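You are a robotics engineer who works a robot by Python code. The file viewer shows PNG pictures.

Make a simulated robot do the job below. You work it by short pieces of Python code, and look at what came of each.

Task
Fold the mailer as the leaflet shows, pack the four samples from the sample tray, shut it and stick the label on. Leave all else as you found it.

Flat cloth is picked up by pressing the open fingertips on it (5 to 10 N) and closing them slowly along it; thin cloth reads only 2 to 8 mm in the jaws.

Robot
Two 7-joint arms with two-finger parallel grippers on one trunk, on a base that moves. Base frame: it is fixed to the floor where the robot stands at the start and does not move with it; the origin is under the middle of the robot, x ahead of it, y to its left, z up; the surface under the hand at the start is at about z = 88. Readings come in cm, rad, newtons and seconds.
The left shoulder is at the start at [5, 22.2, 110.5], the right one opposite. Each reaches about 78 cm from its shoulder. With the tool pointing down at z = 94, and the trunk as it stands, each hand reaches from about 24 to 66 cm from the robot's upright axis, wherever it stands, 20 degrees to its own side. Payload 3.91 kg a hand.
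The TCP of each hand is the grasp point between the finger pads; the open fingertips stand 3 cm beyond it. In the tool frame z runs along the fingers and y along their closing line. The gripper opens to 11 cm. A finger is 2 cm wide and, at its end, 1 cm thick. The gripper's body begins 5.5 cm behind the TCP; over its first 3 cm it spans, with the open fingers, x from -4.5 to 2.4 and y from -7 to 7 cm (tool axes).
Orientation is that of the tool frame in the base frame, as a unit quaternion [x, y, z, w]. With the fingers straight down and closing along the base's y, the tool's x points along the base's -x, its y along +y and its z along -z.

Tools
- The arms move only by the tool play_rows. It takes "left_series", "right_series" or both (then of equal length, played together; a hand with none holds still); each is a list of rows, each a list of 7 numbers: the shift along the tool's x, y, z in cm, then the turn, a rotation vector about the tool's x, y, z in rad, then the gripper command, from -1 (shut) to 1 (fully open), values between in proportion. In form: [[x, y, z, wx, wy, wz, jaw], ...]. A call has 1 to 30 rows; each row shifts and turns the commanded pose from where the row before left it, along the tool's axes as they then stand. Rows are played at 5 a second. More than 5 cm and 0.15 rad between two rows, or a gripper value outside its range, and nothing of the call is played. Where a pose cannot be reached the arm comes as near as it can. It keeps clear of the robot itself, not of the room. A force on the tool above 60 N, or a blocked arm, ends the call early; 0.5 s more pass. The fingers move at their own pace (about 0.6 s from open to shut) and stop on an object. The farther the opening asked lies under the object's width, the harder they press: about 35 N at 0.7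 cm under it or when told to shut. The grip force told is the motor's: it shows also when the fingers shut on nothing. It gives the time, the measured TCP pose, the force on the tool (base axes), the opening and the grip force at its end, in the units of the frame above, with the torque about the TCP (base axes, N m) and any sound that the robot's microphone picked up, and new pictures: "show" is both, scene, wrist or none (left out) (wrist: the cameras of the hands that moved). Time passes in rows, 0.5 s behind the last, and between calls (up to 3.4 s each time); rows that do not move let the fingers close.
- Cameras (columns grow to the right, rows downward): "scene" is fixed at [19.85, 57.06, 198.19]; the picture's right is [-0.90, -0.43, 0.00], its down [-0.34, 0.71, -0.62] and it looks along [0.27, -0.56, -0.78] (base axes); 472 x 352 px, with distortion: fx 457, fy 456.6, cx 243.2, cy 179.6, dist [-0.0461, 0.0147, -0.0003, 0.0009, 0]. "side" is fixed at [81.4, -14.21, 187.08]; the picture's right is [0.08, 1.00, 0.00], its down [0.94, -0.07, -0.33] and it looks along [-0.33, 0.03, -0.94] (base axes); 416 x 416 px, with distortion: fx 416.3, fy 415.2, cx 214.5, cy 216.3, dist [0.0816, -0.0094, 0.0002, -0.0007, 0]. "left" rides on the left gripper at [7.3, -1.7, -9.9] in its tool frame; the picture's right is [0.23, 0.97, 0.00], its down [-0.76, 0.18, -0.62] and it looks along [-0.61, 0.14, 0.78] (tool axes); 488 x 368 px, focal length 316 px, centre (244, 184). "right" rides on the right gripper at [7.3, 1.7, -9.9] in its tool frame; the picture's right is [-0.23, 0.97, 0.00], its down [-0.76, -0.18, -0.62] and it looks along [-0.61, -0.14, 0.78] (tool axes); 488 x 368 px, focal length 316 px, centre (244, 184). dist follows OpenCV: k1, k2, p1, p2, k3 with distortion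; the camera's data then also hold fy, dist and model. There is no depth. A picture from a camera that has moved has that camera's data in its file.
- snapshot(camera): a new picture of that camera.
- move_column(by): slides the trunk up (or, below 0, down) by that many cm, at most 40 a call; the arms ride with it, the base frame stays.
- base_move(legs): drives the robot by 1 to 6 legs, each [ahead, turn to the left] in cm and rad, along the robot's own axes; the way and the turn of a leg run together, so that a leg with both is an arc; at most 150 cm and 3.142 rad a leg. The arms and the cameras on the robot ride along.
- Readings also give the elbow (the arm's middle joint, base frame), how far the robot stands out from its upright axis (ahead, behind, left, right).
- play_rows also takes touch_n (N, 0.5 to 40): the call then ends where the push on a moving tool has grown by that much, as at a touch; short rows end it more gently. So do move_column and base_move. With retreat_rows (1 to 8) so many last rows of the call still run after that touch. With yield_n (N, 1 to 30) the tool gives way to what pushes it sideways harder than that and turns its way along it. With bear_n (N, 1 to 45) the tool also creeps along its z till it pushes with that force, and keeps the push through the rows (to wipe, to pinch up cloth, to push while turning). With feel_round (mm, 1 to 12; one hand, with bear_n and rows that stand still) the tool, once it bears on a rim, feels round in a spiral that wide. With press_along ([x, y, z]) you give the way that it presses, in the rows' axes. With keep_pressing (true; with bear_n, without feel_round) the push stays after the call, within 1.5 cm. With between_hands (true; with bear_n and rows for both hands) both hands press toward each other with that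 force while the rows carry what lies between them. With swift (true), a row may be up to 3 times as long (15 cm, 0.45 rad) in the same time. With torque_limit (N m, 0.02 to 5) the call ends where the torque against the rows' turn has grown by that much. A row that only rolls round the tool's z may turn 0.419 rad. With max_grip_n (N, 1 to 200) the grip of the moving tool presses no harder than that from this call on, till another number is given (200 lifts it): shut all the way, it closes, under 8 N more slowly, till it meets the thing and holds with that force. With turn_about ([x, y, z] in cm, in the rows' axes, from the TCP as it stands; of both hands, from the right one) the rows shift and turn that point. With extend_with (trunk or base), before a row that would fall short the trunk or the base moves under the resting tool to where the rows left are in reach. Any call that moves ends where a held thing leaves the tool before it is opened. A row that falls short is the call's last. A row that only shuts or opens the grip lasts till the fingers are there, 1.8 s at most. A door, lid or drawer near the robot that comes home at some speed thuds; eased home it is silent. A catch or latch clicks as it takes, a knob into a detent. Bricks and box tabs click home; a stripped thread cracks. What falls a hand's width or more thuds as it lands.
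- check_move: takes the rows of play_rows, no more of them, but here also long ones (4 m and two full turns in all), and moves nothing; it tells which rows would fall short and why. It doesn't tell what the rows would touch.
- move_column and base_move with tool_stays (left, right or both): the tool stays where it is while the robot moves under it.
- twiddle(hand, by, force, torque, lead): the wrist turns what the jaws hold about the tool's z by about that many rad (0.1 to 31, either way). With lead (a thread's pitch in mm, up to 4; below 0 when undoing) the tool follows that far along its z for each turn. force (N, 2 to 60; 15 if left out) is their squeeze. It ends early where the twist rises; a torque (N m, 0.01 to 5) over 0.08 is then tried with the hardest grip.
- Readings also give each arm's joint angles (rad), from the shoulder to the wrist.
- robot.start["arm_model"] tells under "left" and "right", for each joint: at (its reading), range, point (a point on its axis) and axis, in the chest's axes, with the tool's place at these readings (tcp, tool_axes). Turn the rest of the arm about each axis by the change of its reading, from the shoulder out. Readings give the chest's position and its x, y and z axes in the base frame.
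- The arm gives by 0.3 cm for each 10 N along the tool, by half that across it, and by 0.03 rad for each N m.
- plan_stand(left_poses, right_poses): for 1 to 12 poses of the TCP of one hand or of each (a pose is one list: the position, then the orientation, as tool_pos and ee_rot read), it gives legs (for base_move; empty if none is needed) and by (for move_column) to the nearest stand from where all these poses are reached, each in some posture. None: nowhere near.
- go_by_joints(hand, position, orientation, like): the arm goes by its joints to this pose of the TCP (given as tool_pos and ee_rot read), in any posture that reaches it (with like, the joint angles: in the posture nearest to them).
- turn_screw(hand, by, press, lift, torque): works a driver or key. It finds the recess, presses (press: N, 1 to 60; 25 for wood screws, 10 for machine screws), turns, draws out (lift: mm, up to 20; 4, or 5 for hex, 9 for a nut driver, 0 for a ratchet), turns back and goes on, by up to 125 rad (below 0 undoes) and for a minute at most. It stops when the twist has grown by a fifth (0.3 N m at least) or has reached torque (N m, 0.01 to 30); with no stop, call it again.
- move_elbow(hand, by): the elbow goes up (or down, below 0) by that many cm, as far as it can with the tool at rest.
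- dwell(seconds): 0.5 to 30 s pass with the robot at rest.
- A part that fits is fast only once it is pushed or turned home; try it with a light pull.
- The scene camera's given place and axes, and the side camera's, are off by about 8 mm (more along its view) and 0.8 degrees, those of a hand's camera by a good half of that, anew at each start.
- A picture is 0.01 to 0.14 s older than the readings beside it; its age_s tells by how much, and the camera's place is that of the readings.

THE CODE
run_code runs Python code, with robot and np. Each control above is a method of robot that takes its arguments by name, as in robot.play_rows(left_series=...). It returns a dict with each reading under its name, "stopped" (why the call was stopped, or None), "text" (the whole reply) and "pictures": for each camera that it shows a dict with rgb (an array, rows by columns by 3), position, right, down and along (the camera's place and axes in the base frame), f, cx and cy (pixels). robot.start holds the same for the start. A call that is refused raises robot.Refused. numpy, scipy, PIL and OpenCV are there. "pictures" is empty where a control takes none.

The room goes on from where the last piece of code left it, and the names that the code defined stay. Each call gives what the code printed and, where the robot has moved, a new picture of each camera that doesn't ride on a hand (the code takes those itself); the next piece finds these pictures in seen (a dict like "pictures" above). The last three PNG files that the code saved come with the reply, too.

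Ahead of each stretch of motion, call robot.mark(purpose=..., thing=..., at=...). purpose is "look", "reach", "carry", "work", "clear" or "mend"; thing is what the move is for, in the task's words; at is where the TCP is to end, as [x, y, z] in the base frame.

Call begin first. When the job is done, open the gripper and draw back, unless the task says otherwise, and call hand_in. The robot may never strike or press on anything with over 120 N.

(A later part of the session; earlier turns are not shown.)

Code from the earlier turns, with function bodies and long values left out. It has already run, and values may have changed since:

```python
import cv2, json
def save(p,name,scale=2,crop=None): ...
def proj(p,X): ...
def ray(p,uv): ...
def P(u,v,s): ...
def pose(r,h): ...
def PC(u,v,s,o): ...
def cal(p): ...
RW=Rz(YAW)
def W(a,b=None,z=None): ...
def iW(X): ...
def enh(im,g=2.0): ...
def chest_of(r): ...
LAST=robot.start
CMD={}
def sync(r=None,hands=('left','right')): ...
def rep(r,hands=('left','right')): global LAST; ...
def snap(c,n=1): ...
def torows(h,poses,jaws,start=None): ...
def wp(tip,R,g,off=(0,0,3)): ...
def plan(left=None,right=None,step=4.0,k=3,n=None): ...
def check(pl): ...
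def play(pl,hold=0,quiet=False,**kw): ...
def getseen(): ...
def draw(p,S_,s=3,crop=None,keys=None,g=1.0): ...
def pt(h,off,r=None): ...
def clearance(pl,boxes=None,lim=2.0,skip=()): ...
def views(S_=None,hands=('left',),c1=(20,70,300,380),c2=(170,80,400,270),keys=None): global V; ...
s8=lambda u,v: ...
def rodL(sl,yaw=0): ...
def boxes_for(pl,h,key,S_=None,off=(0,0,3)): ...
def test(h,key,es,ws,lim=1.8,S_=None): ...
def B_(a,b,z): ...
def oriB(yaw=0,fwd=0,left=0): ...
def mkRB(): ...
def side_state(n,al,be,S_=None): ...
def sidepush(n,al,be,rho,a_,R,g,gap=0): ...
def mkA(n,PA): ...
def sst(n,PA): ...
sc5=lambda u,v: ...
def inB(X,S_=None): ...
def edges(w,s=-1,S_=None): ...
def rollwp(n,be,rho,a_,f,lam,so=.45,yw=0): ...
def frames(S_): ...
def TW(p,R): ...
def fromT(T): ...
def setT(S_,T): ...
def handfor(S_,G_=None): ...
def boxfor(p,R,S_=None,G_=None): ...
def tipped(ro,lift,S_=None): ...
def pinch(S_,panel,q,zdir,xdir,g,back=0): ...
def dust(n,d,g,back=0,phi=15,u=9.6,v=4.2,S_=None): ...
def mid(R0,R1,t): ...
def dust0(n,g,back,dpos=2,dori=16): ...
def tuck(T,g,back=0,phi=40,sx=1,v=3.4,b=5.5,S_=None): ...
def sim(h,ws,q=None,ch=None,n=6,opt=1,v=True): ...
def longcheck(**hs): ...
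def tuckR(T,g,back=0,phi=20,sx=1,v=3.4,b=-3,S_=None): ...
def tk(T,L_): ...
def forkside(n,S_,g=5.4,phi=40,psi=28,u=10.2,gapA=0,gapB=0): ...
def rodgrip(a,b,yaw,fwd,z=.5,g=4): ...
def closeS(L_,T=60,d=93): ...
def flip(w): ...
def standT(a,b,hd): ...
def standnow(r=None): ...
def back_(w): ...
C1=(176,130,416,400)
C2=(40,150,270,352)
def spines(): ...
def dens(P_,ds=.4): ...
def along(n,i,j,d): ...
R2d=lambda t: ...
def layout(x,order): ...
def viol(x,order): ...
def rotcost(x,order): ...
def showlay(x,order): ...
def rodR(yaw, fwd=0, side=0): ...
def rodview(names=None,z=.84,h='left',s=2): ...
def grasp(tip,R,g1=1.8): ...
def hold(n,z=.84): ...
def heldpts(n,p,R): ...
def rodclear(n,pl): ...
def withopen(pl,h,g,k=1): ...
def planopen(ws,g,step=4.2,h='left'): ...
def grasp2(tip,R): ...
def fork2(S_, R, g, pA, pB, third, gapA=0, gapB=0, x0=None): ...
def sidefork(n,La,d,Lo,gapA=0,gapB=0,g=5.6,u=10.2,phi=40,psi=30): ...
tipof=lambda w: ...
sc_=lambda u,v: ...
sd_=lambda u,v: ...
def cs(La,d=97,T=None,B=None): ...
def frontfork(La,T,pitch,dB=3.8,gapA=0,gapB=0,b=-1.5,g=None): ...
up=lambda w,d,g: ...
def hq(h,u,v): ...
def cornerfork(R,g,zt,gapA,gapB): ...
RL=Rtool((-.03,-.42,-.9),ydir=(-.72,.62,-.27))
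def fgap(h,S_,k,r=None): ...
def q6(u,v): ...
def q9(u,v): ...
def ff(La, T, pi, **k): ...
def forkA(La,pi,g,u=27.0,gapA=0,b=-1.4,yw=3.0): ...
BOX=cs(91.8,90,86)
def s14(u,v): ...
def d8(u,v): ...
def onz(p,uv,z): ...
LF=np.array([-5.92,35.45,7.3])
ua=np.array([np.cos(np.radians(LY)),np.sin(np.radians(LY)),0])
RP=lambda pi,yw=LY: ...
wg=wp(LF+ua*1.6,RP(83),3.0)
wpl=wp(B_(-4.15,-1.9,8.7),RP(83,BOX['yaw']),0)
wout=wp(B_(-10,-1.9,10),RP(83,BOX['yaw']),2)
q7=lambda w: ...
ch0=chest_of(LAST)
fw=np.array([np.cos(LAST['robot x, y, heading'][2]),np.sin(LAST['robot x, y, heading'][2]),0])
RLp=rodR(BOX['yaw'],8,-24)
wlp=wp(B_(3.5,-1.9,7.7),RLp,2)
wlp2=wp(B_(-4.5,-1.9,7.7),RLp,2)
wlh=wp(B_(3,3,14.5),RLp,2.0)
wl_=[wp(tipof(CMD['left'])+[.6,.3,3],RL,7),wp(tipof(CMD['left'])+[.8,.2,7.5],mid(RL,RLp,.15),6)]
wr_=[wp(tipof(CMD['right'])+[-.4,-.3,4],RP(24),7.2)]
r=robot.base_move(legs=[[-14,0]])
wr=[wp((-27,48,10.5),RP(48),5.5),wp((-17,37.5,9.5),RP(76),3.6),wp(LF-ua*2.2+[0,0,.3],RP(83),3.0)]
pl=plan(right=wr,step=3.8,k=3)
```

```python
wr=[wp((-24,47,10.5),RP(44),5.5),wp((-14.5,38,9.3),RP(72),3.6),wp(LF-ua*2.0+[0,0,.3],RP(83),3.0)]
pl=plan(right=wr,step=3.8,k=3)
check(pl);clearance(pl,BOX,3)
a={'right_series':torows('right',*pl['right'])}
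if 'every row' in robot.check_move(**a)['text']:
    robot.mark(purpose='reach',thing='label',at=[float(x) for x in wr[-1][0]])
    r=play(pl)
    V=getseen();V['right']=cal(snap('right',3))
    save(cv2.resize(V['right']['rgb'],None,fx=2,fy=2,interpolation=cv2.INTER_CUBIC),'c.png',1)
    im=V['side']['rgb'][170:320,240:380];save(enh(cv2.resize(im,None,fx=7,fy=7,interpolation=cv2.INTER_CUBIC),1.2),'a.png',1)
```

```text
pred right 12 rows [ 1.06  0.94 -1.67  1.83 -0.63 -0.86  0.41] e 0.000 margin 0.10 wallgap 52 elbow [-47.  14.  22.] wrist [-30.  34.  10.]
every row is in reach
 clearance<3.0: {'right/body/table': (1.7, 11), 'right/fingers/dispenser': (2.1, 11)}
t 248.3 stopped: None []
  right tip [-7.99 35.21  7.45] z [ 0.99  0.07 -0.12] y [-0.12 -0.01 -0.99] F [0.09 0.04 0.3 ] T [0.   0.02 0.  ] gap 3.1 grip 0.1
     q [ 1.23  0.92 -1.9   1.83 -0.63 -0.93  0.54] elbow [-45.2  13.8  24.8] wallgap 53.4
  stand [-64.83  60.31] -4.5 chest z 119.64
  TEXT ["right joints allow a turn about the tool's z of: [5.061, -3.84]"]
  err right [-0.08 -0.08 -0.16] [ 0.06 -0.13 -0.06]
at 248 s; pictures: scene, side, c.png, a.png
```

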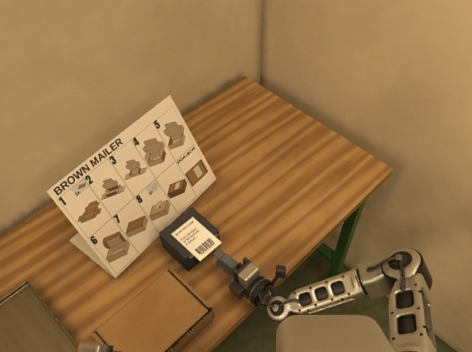

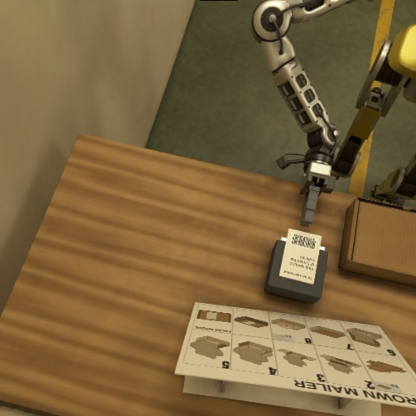

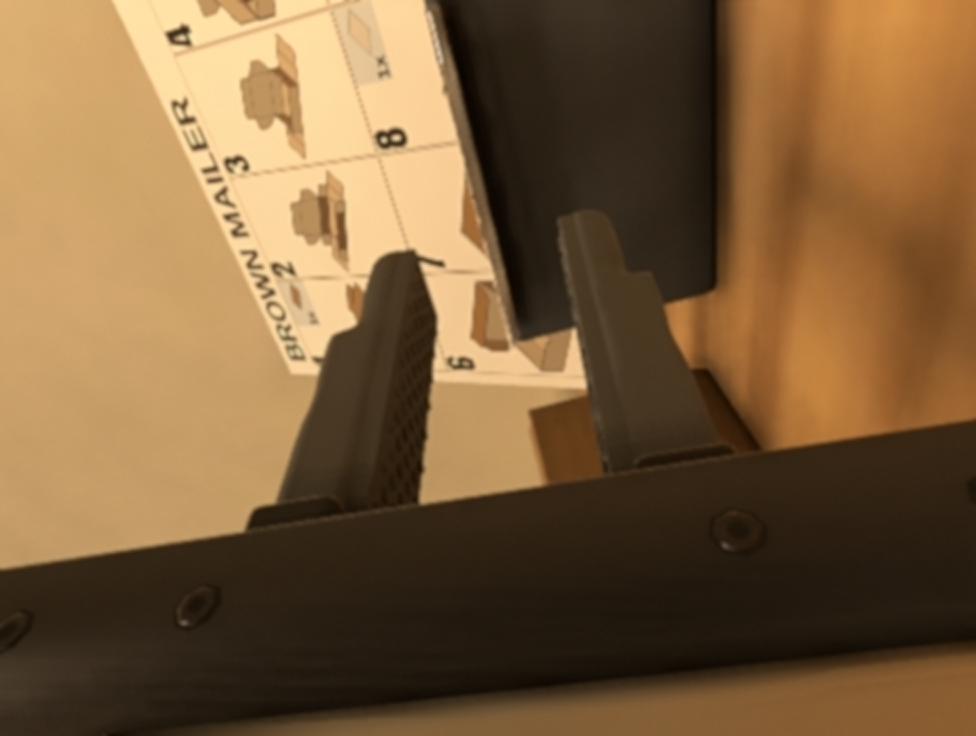

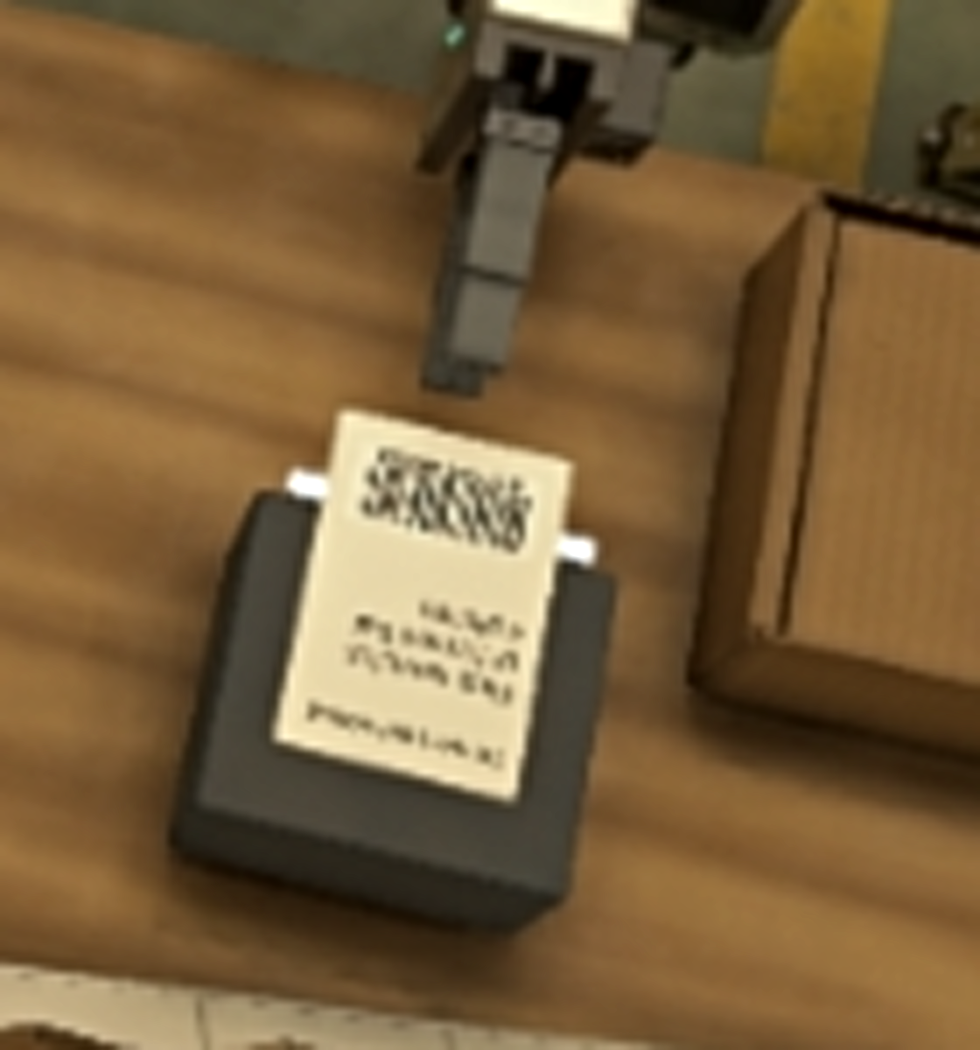

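```python
p=V['right'];print(iW(p['position']).round(2))
im=enh(cv2.resize(p['rgb'][0:190,190:310],None,fx=6,fy=6,interpolation=cv2.INTER_CUBIC),1.5)
ub=np.array([-ua[1],ua[0],0])
im2=im.copy()
for z,col in[(7.0,(255,0,0)),(7.3,(0,255,255)),(7.6,(0,0,255))]:
    for t in np.linspace(-3.85,3.85,12):
        q=(proj(p,W(LF*[1,1,0]+[0,0,z]+ub*t))-[190,0]+.5)*6-.5;cv2.circle(im2,(int(q[0]),int(q[1])),2,col,-1)
save(np.hstack([im,im2]),'a.png',1)
```

```text
[-19.91  27.19   7.69]
at 248 s; pictures: a.png
```

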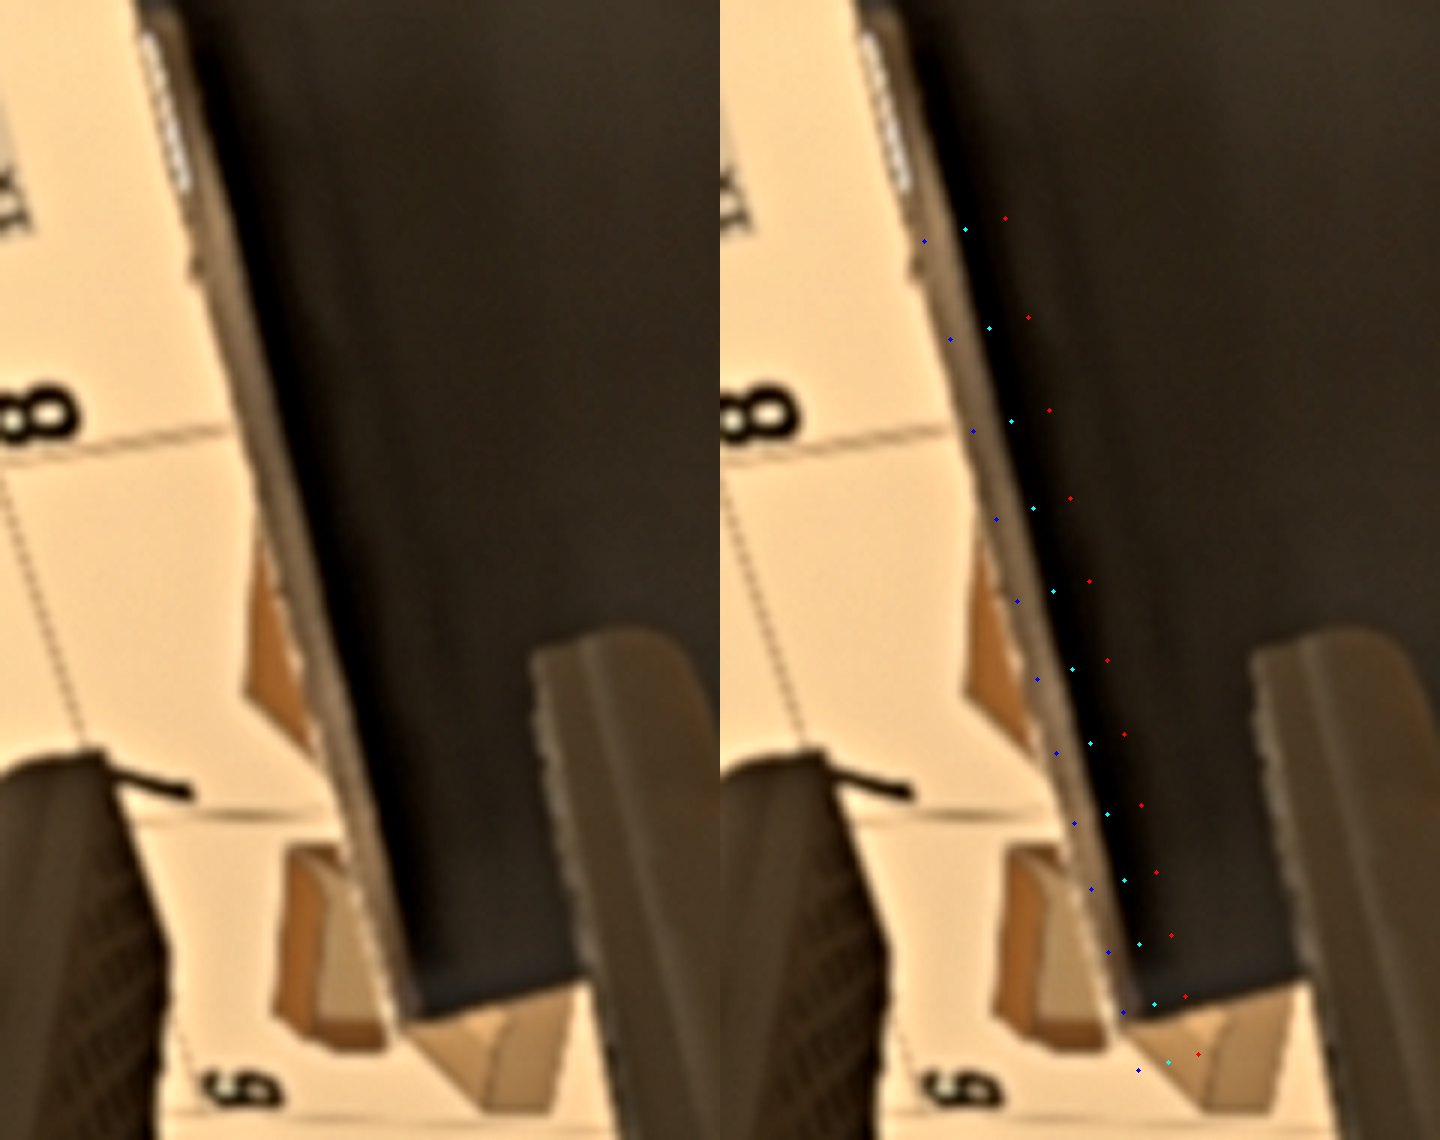

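```python
def r6(u,v): return PC(u,v,6,(190,0))
pp,RR=pose(LAST,'right');g=LAST['right_finger_gap']
for y in(-g/2,g/2):
    for x in(1,-1): print(y,x,((proj(p,pp+RR@[x,y,3])-[190,0]+.5)*6-.5).round(0))
def onplane(p,uv,X0,n):
    v=ray(p,uv);t=((X0-p['position'])@n)/(v@n);return p['position']+t*v
for uv in[(105,752),(170,950),(533,655)]:
    X=onplane(p,r6(*uv),pp+RR@[0,0,3],RR[:,2]);print('finger',((X-pp)@RR).round(2))
for uv in[(193,270),(298,670),(345,860),(390,1048)]:
    X=iW(onplane(p,r6(*uv),W(LF),RW@ua));print('label',X.round(2),((X-LF)@ub).round(2))
for uv in[(170,10),(415,1010)]:
    X=iW(onplane(p,r6(*uv),W(LF+ua*2.5),RW@ua));print('bar',X.round(2),((X-LF)@ub).round(2))
print(iW(onplane(p,P(716,100,2),W(LF+ua*3.1),RW@ua)).round(2),iW(onplane(p,P(714,285,2),W(LF+ua*3.1),RW@ua)).round(2))
```

```text
-1.55 1 [140. 749.]
-1.55 -1 [213. 969.]
1.55 1 [561. 658.]
1.55 -1 [601. 893.]
finger [ 1.03 -1.81  3.  ]
finger [-0.75 -1.83  3.  ]
finger [1.07 1.36 3.  ]
label [-5.64 31.78  7.73] -3.68
label [-5.88 34.98  7.74] -0.48
label [-6.03 36.83  7.76] 1.38
label [-6.19 38.95  7.81] 3.51
bar [-3.05 30.68  7.39] -4.98
bar [-3.8  40.55  7.45] 4.92
[-2.77 34.96  0.49] [-3.24 41.03  0.62]
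at 248 s; pictures: none, as the robot has not moved
```

```python
err=pt('right',(0,0,3))-tipof(CMD['right'])
tg=LF*[1,1,0]+ua*1.6+[0,-.05,7.5]-err
w=wp(tg,RP(85),2.4)
pl=plan(right=[w],n=4,k=2)
pl={'right':(list(pl['right'][0])+[pl['right'][0][-1]]*1,list(pl['right'][1])+[pl['right'][1][-1]]*1)}
clearance(pl,BOX,2)
robot.mark(purpose='reach',thing='label',at=[float(x) for x in w[0]])
r=play(pl)
r=play({'right':([CMD['right']]*2,[-1,-1])},max_grip_n=20)
V=getseen();V['right']=cal(snap('right',3))
save(cv2.resize(V['right']['rgb'],None,fx=2,fy=2,interpolation=cv2.INTER_CUBIC),'c.png',1)
im=V['side']['rgb'][170:320,240:380];save(enh(cv2.resize(im,None,fx=7,fy=7,interpolation=cv2.INTER_CUBIC),1.2),'a.png',1)
```

```text
clearance<2.0: {'right/body/table': (1.4, 3), 'right/fingers/dispenser': (0.6, 4)}
t 249.5 stopped: None []
  right tip [-4.31 35.56  7.82] z [ 0.99  0.08 -0.09] y [-0.09 -0.01 -1.  ] F [ 0.26 -0.87  0.1 ] T [-0.01 -0.01  0.01] gap 2.38 grip 0.0
     q [ 1.24  0.83 -1.88  1.67 -0.66 -0.88  0.6 ] elbow [-43.3  15.7  24. ] wallgap 55.2
  stand [-64.83  60.31] -4.5 chest z 119.66
  TEXT ["right joints allow a turn about the tool's z of: [5.061, -4.014]"]
  err right [-0.06 -0.05  0.17] [ 0.07 -0.05  0.03]
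t 251.0 stopped: None []
  right tip [-4.32 35.51  8.01] z [ 0.99  0.08 -0.07] y [-0.07 -0.01 -1.  ] F [0.74 1.07 3.6 ] T [ 0.04 -0.35 -0.07] gap 0.01 grip 32.6
     q [ 1.24  0.82 -1.87  1.67 -0.67 -0.88  0.6 ] elbow [-43.3  15.7  24. ] wallgap 55.2
  stand [-64.83  60.31] -4.5 chest z 119.66
  TEXT ["right joints allow a turn about the tool's z of: [5.061, -4.014]"]
  err right [-0.07 -0.1   0.32] [ 0.06 -0.7   0.08]
at 251 s; pictures: scene, side, c.png, a.png
```

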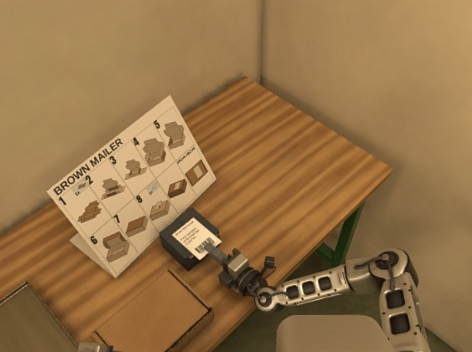

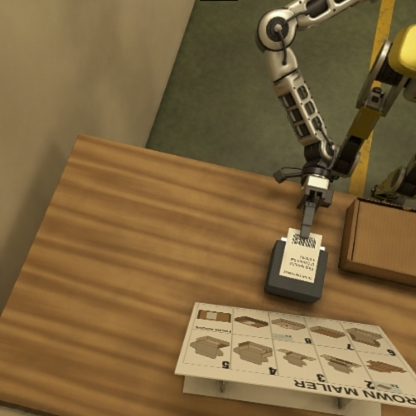

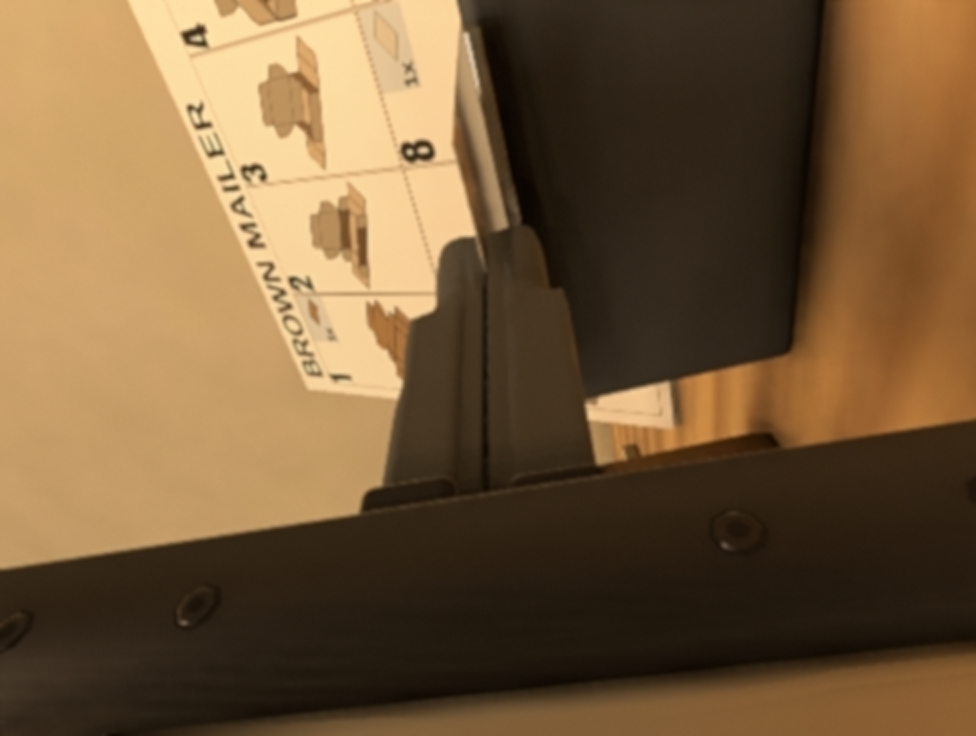

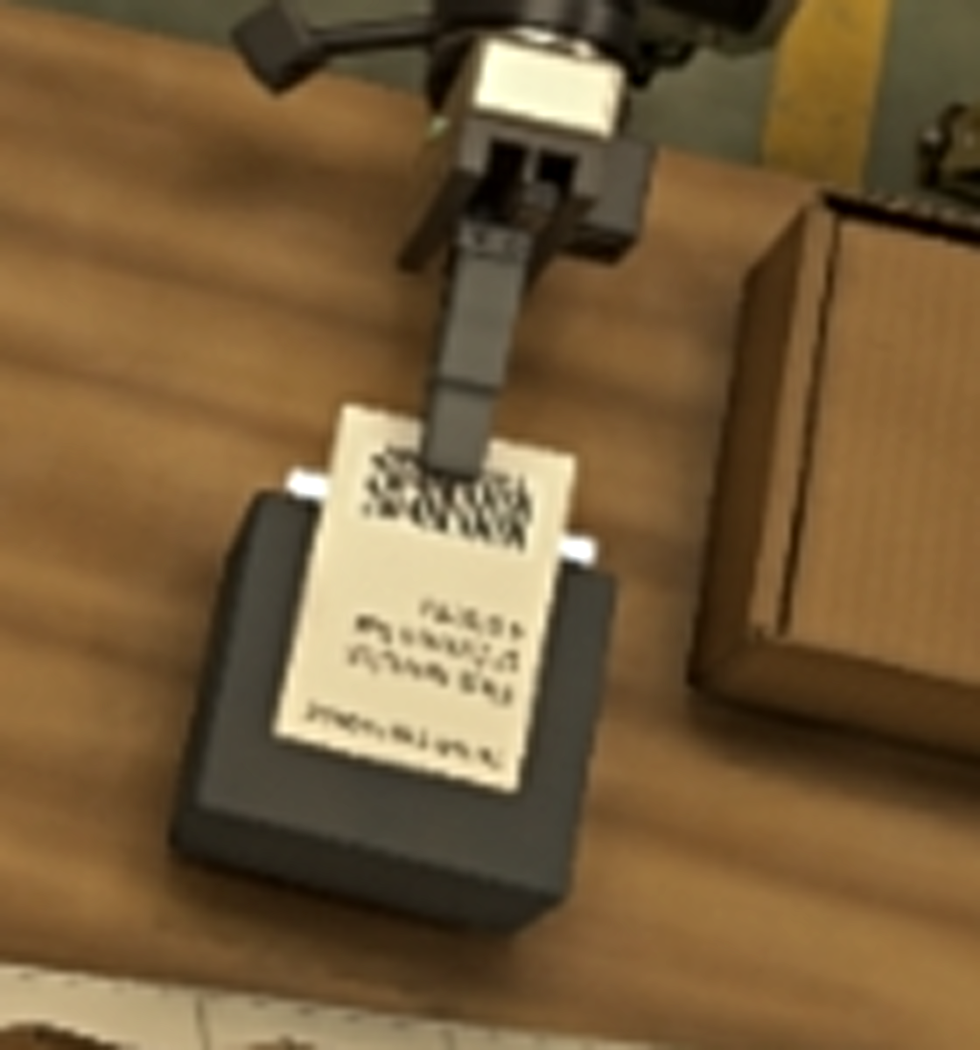

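```python
RLp=rodR(BOX['yaw'],3,-20)
RPB=RP(84,BOX['yaw'])
wr=[wp((-5.3,35.45,10.0),RP(85),0),wp((-11.8,38.5,11.2),RP(85),0),wp((-14.6,47,11.2),RPB,0),wp(B_(-4.15,-1.9,10.0),RPB,0)]
wl_=[wp(B_(-1,7.5,13.5),mid(CMD['left'][1],RLp,.6),2.5),wp(B_(3.6,-0.5,12.6),RLp,0)]
pl=plan(left=wl_,right=wr,step=3.0,k=3)
pl['right']=(pl['right'][0],[-1]*len(pl['right'][0]))
check(pl);clearance(pl,BOX,4)
def labelpts(p,R): return iW(p+np.array([[x,0,z] for x in(-3.8,0,3.8) for z in(1.4,7,12.9)])@R.T)
for (p_,R_),(pL,RL_) in zip(pl['right'][0],pl['left'][0]):
    L=labelpts(p_,R_);print(L[5].round(1),iW(pL+RL_@[0,0,3]).round(1))
```

```text
pred left 12 rows [ 1.62  0.24 -1.6   1.04 -1.35  1.27 -2.23] e 0.000 margin 0.64 wallgap 99 elbow [-29.  85.  33.] wrist [-9. 64. 33.]
 pred right 12 rows [ 0.79  0.45 -1.46  1.98 -0.62 -1.33 -0.07] e 0.000 margin 0.39 wallgap 53 elbow [-43.  25.  12.] wrist [-37.  53.  12.]
every row is in reach
 clearance<4.0: {'right/body/table': (2.5, 0), 'right/fingers/dispenser': (0.3, 0), 'right/fingers/F': (1.3, 11), 'right/fingers/L': (1.6, 11), 'right/fingers/eFR': (2.6, 6), 'right/fingers/sR': (2.4, 6), 'right/fingers/p1R': (2.4, 6), 'right/fingers/p2R': (2.4, 6), 'right/fingers/dR': (2.9, 6), 'right/fingers/T': (1.6, 11)}
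[ 5.3 36.2  7.8] [-18.3  68.9  12.8]
[ 4.  36.3  9.4] [-17.4  68.4  13. ]
[ 1.4 37.1 10. ] [-16.2  67.7  13.2]
[-1.  38.4 10.3] [-15.   66.9  13.4]
[-2.7 40.4 10.3] [-13.9  65.9  13.5]
[-3.8 42.9 10.3] [-12.7  64.8  13.5]
[-4.5 45.5 10.2] [-11.4  63.4  13.5]
[-4.8 48.2 10.2] [-10.1  61.7  13.3]
[-4.9 50.9  9.9] [-8.9 59.9 13.1]
[-4.9 53.2  9.5] [-8.  58.3 12.9]
[-4.9 54.7  9.1] [-7.4 57.3 12.7]
[-4.9 55.5  9. ] [-7.1 56.7 12.6]
at 251 s; pictures: scene, side
```

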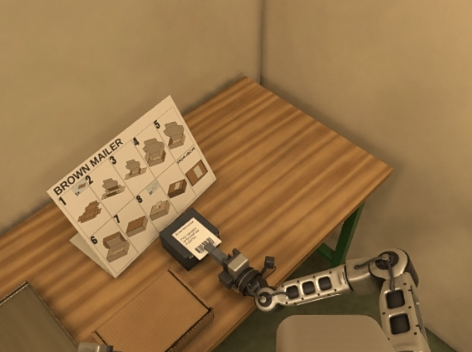

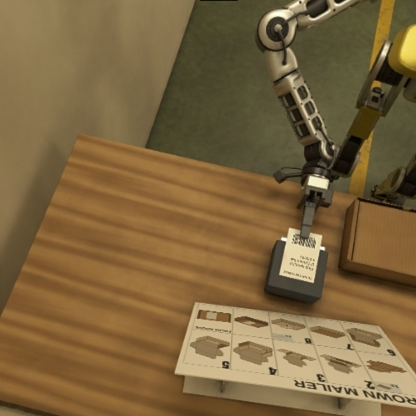

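```python
robot.mark(purpose='carry',thing='label',at=[float(x) for x in wr[-1][0]])
p1={h:(list(v[0][:2]),list(v[1][:2])) for h,v in pl.items()};p2={h:(list(v[0][2:]),list(v[1][2:])) for h,v in pl.items()}
r=play(p1,touch_n=10)
V=getseen();V['right']=cal(snap('right',2));V['side']=cal(snap('side',2))
save(cv2.resize(V['right']['rgb'],None,fx=2,fy=2,interpolation=cv2.INTER_CUBIC),'c.png',1)
im=V['side']['rgb'][170:320,240:380];save(enh(cv2.resize(im,None,fx=7,fy=7,interpolation=cv2.INTER_CUBIC),1.2),'a.png',1)
```

```text
t 253.4 stopped: None []
  left tip [-17.33  68.67  12.96] z [ 0.   -0.39 -0.92] y [-0.58  0.75 -0.32] F [-0.01 -0.76  1.4 ] T [-0.01 -0.01  0.02] gap 5.26 grip 0.0
     q [ 1.41  0.79 -1.32  1.72 -1.44  1.39 -1.54] elbow [-34.7 100.   28.9] wallgap 138.9
  right tip [-5.85 35.43 10.19] z [ 0.99  0.07 -0.09] y [-0.09 -0.01 -1.  ] F [-0.76  0.77  0.3 ] T [ 0.01  0.04 -0.03] gap 0.01 grip 32.9
     q [ 1.28  0.9  -1.87  1.8  -0.6  -0.9   0.52] elbow [-44.5  14.2  25.3] wallgap 53.7
  stand [-64.83  60.31] -4.5 chest z 119.65
  TEXT ["left joints allow a turn about the tool's z of: [1.396, -4.538]", "right joints allow a turn about the tool's z of: [5.061, -3.84]"]
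  err left [ 0.03  0.22 -0.02] [0.2  0.29 0.05]
  err right [ 0.04 -0.09 -0.07] [ 0.   -0.01 -0.03]
at 253 s; pictures: scene, side, c.png, a.png
```

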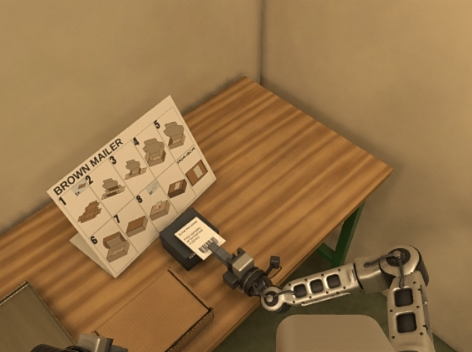

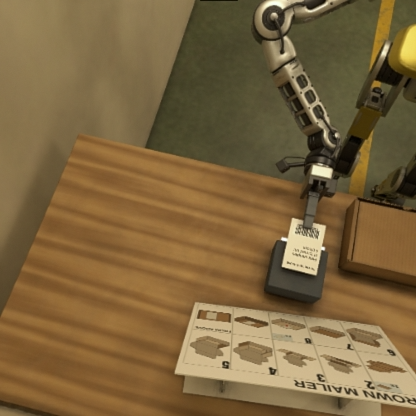

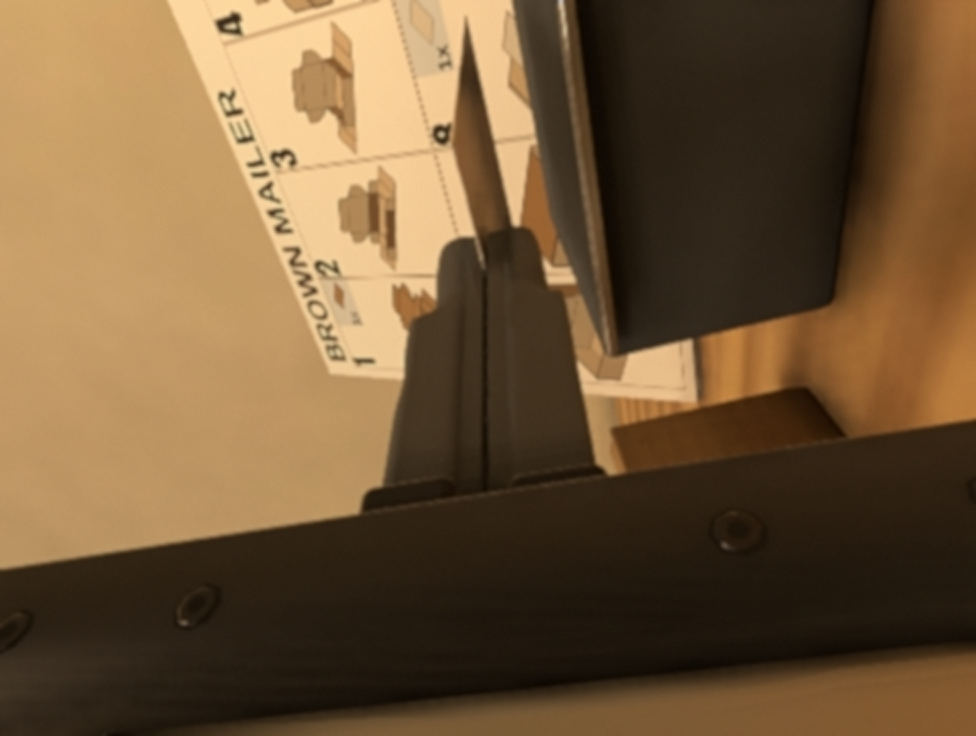

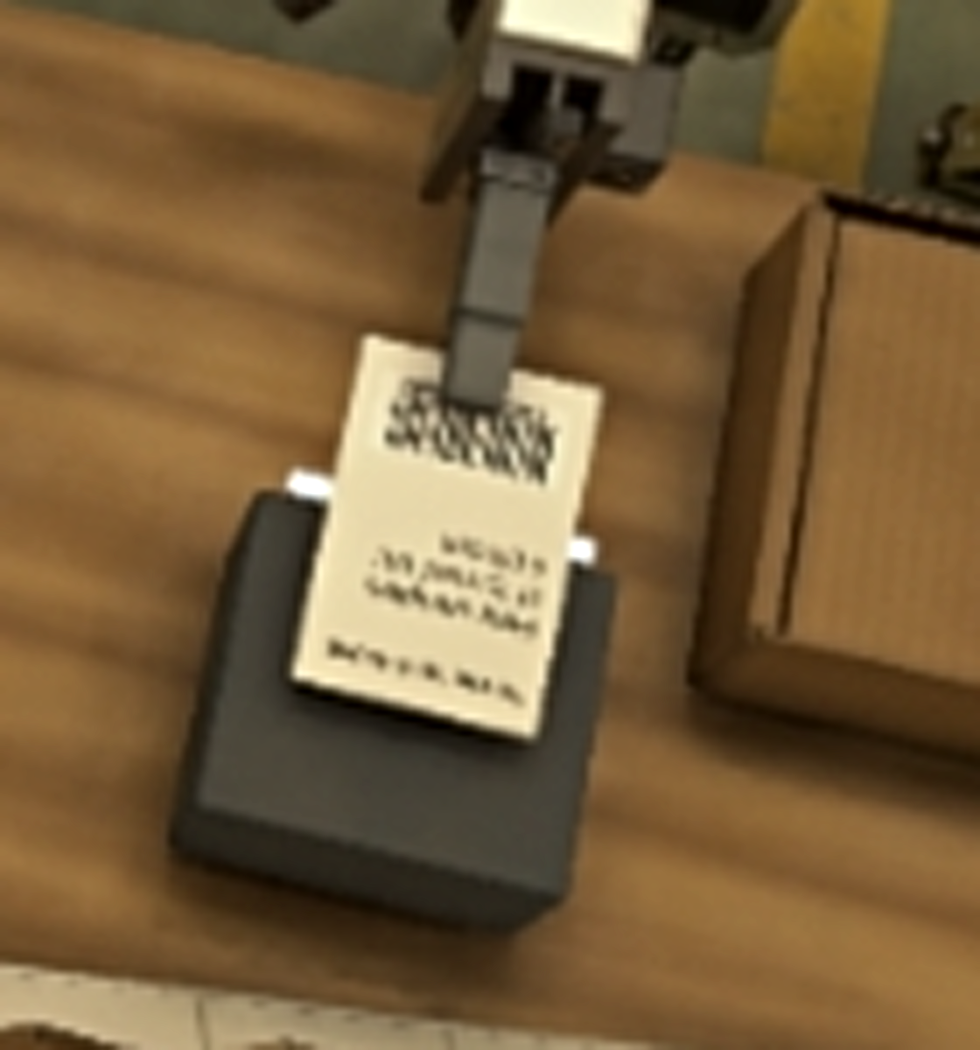

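```python
pp,RR=pose(LAST,'right')
def d7(u,v): return PC(u,v,7,(240,170))
LT=[]
for uv in[(364,334),(604,386),(534,742),(291,679)]:
    X=onplane(V['side'],d7(*uv),pp,RR[:,1]);LT.append((X-pp)@RR)
LT=np.array(LT);print(LT.round(2),LT.mean(0).round(2),np.degrees(np.arctan2((LT[2]+LT[3]-LT[0]-LT[1])[0],(LT[2]+LT[3]-LT[0]-LT[1])[2])))
sc3=cal(snap('scene',6));sd3=cal(snap('side',6))
im=sc3['rgb'][210:352,80:250];save(enh(cv2.resize(im,None,fx=6,fy=6,interpolation=cv2.INTER_CUBIC),1.3),'b.png',1)
save(draw(sc3,BOX,6,(80,210,250,352),['L','F','p1L','p1R'],g=1.3),'a.png',1)
save(draw(sd3,BOX,9,(325,180,416,290),['L','F','p1L','p1R','base'],g=1.3),'c.png',1)
```

```text
[[ 3.83  0.    1.34]
 [-3.84 -0.    1.27]
 [-3.7   0.   12.93]
 [ 3.88 -0.   12.8 ]] [ 0.04 -0.    7.09] 0.4700949174602977
at 253 s; pictures: b.png, a.png, c.png
```

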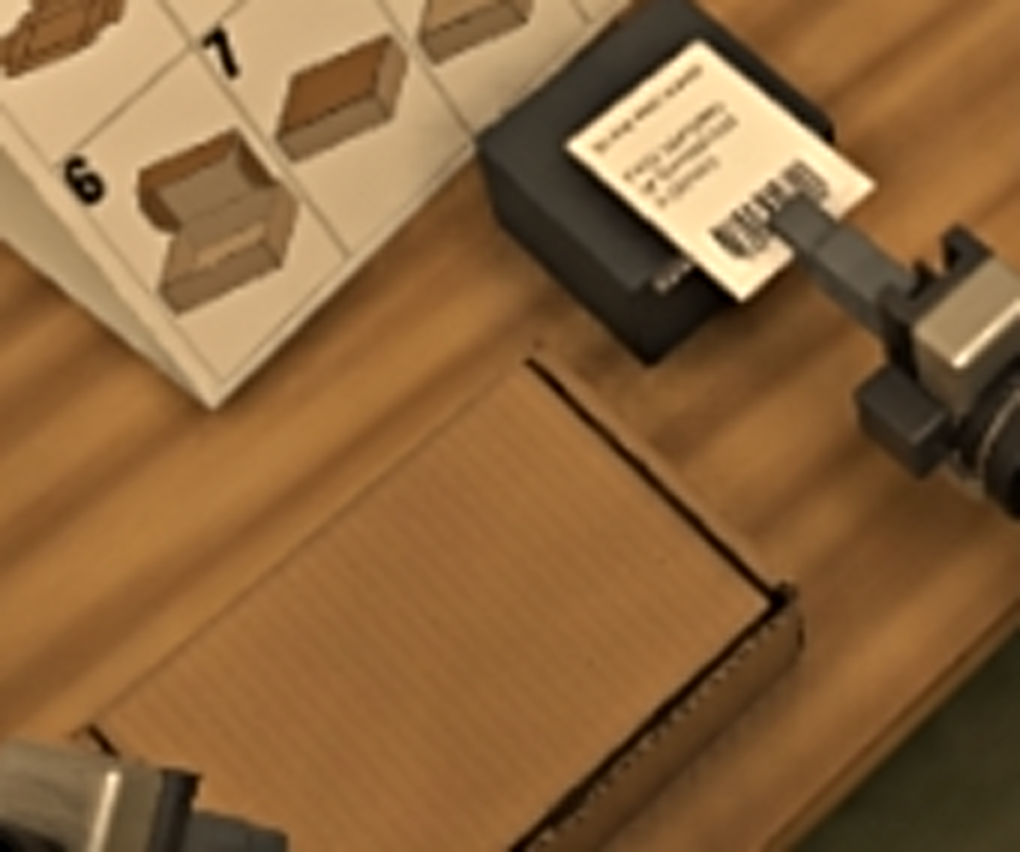

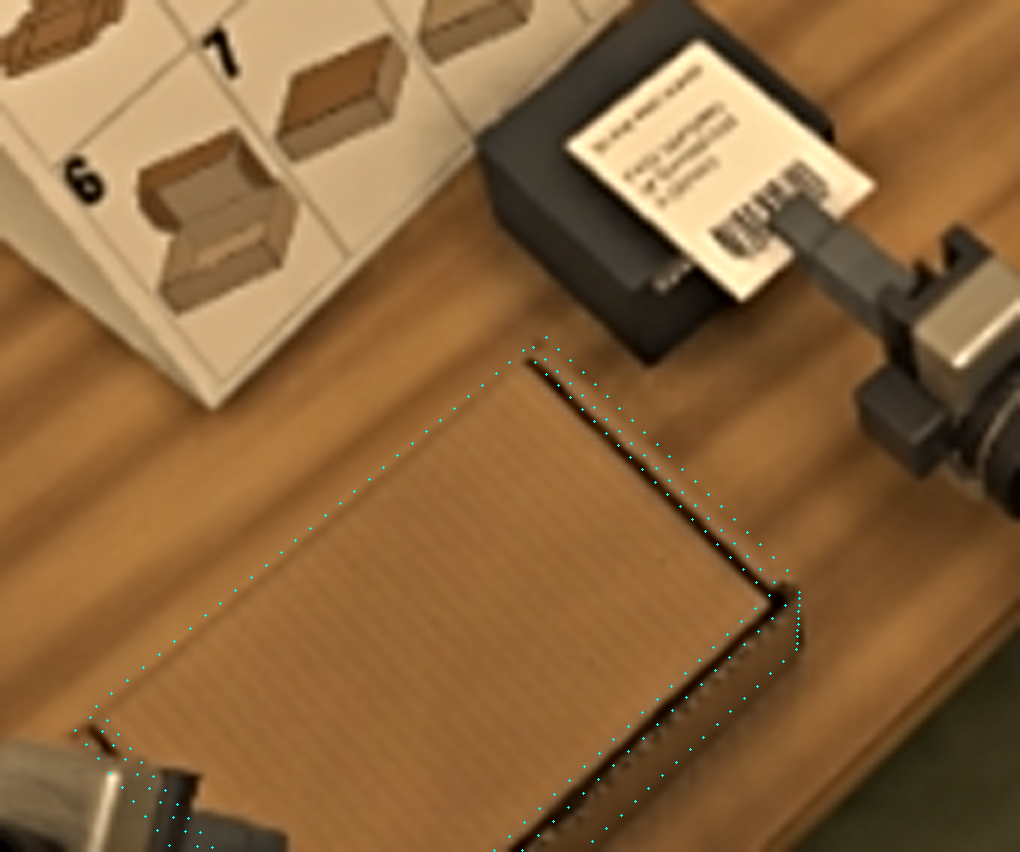

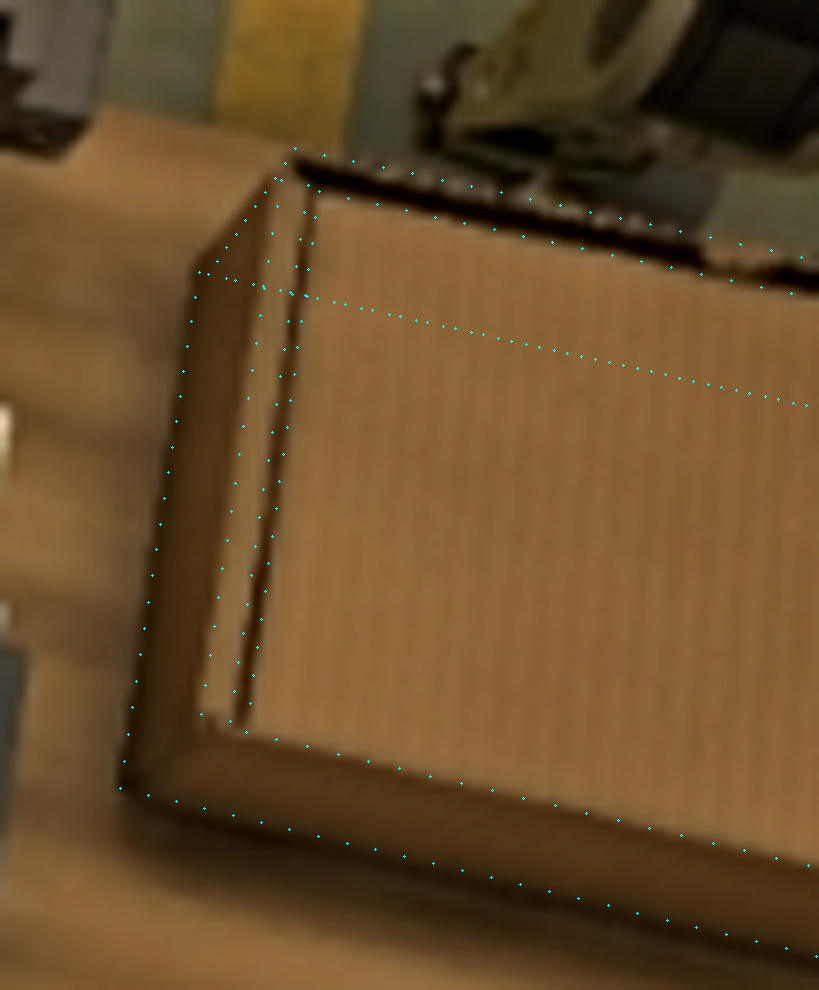

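```python
r=play(p2)
def lab_views():
    global V
    V={c:cal(snap(c,2)) for c in('scene','side','left','right')}
    def ov(p,s,crop):
        im=draw(p,BOX,s,crop,['L'],g=1.2)
        T=[(-5.8,-1.9-3.8),(5.8,-1.9-3.8),(5.8,-1.9+3.8),(-5.8,-1.9+3.8)]
        o=np.array(crop[:2]) if crop else 0
        for a_,b_ in T:
            q=(proj(p,W(B_(a_,b_,7.6+.03*a_)))-o+.5)*s-.5;cv2.circle(im,(int(q[0]),int(q[1])),4,(255,0,0),1)
        return im
    save(ov(V['side'],9,(325,180,416,290)),'a.png',1);save(ov(V['scene'],6,(70,230,240,352)),'b.png',1)
    save(np.vstack([ov(V[h],2,None) for h in('left','right')]),'c.png',1)
lab_views()
pp,RR=pose(LAST,'right');print(np.array([inB(iW(pp+RR@x)) for x in LT]).round(2))
```

```text
t 255.9 stopped: None []
  left tip [-7.19 56.67 12.41] z [ 0.07 -0.34 -0.94] y [-0.05  0.94 -0.34] F [ 0.8 -0.1 -0.2] T [-0.02  0.    0.01] gap 0.03 grip 27.6
     q [ 1.5   0.23 -1.37  1.04 -1.56  1.39 -2.21] elbow [-28.7  84.5  29.7] wallgap 123.1
  right tip [-14.81  54.81  10.15] z [ 0.99  0.07 -0.1 ] y [-0.1  -0.01 -0.99] F [-0.15 -0.17  0.5 ] T [-0.   -0.04  0.01] gap 0.01 grip 32.6
     q [ 1.17  0.42 -1.85  1.99 -0.44 -1.51  0.23] elbow [-37.3  25.   20.3] wallgap 64.1
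  stand [-64.83  60.31] -4.5 chest z 119.53
  TEXT ["left joints allow a turn about the tool's z of: [0.698, -5.236]", "right joints allow a turn about the tool's z of: [3.665, -4.014]"]
  err left [-0.06 -0.08 -0.19] [0.03 0.09 0.13]
  err right [-0.06  0.03  0.15] [-0.14 -0.11  0.  ]
[[-5.86 -5.69 10.33]
 [-5.93  1.98 10.32]
 [ 5.67  1.84  9.12]
 [ 5.54 -5.75  9.15]]
at 256 s; pictures: scene, side, a.png, b.png, c.png
```

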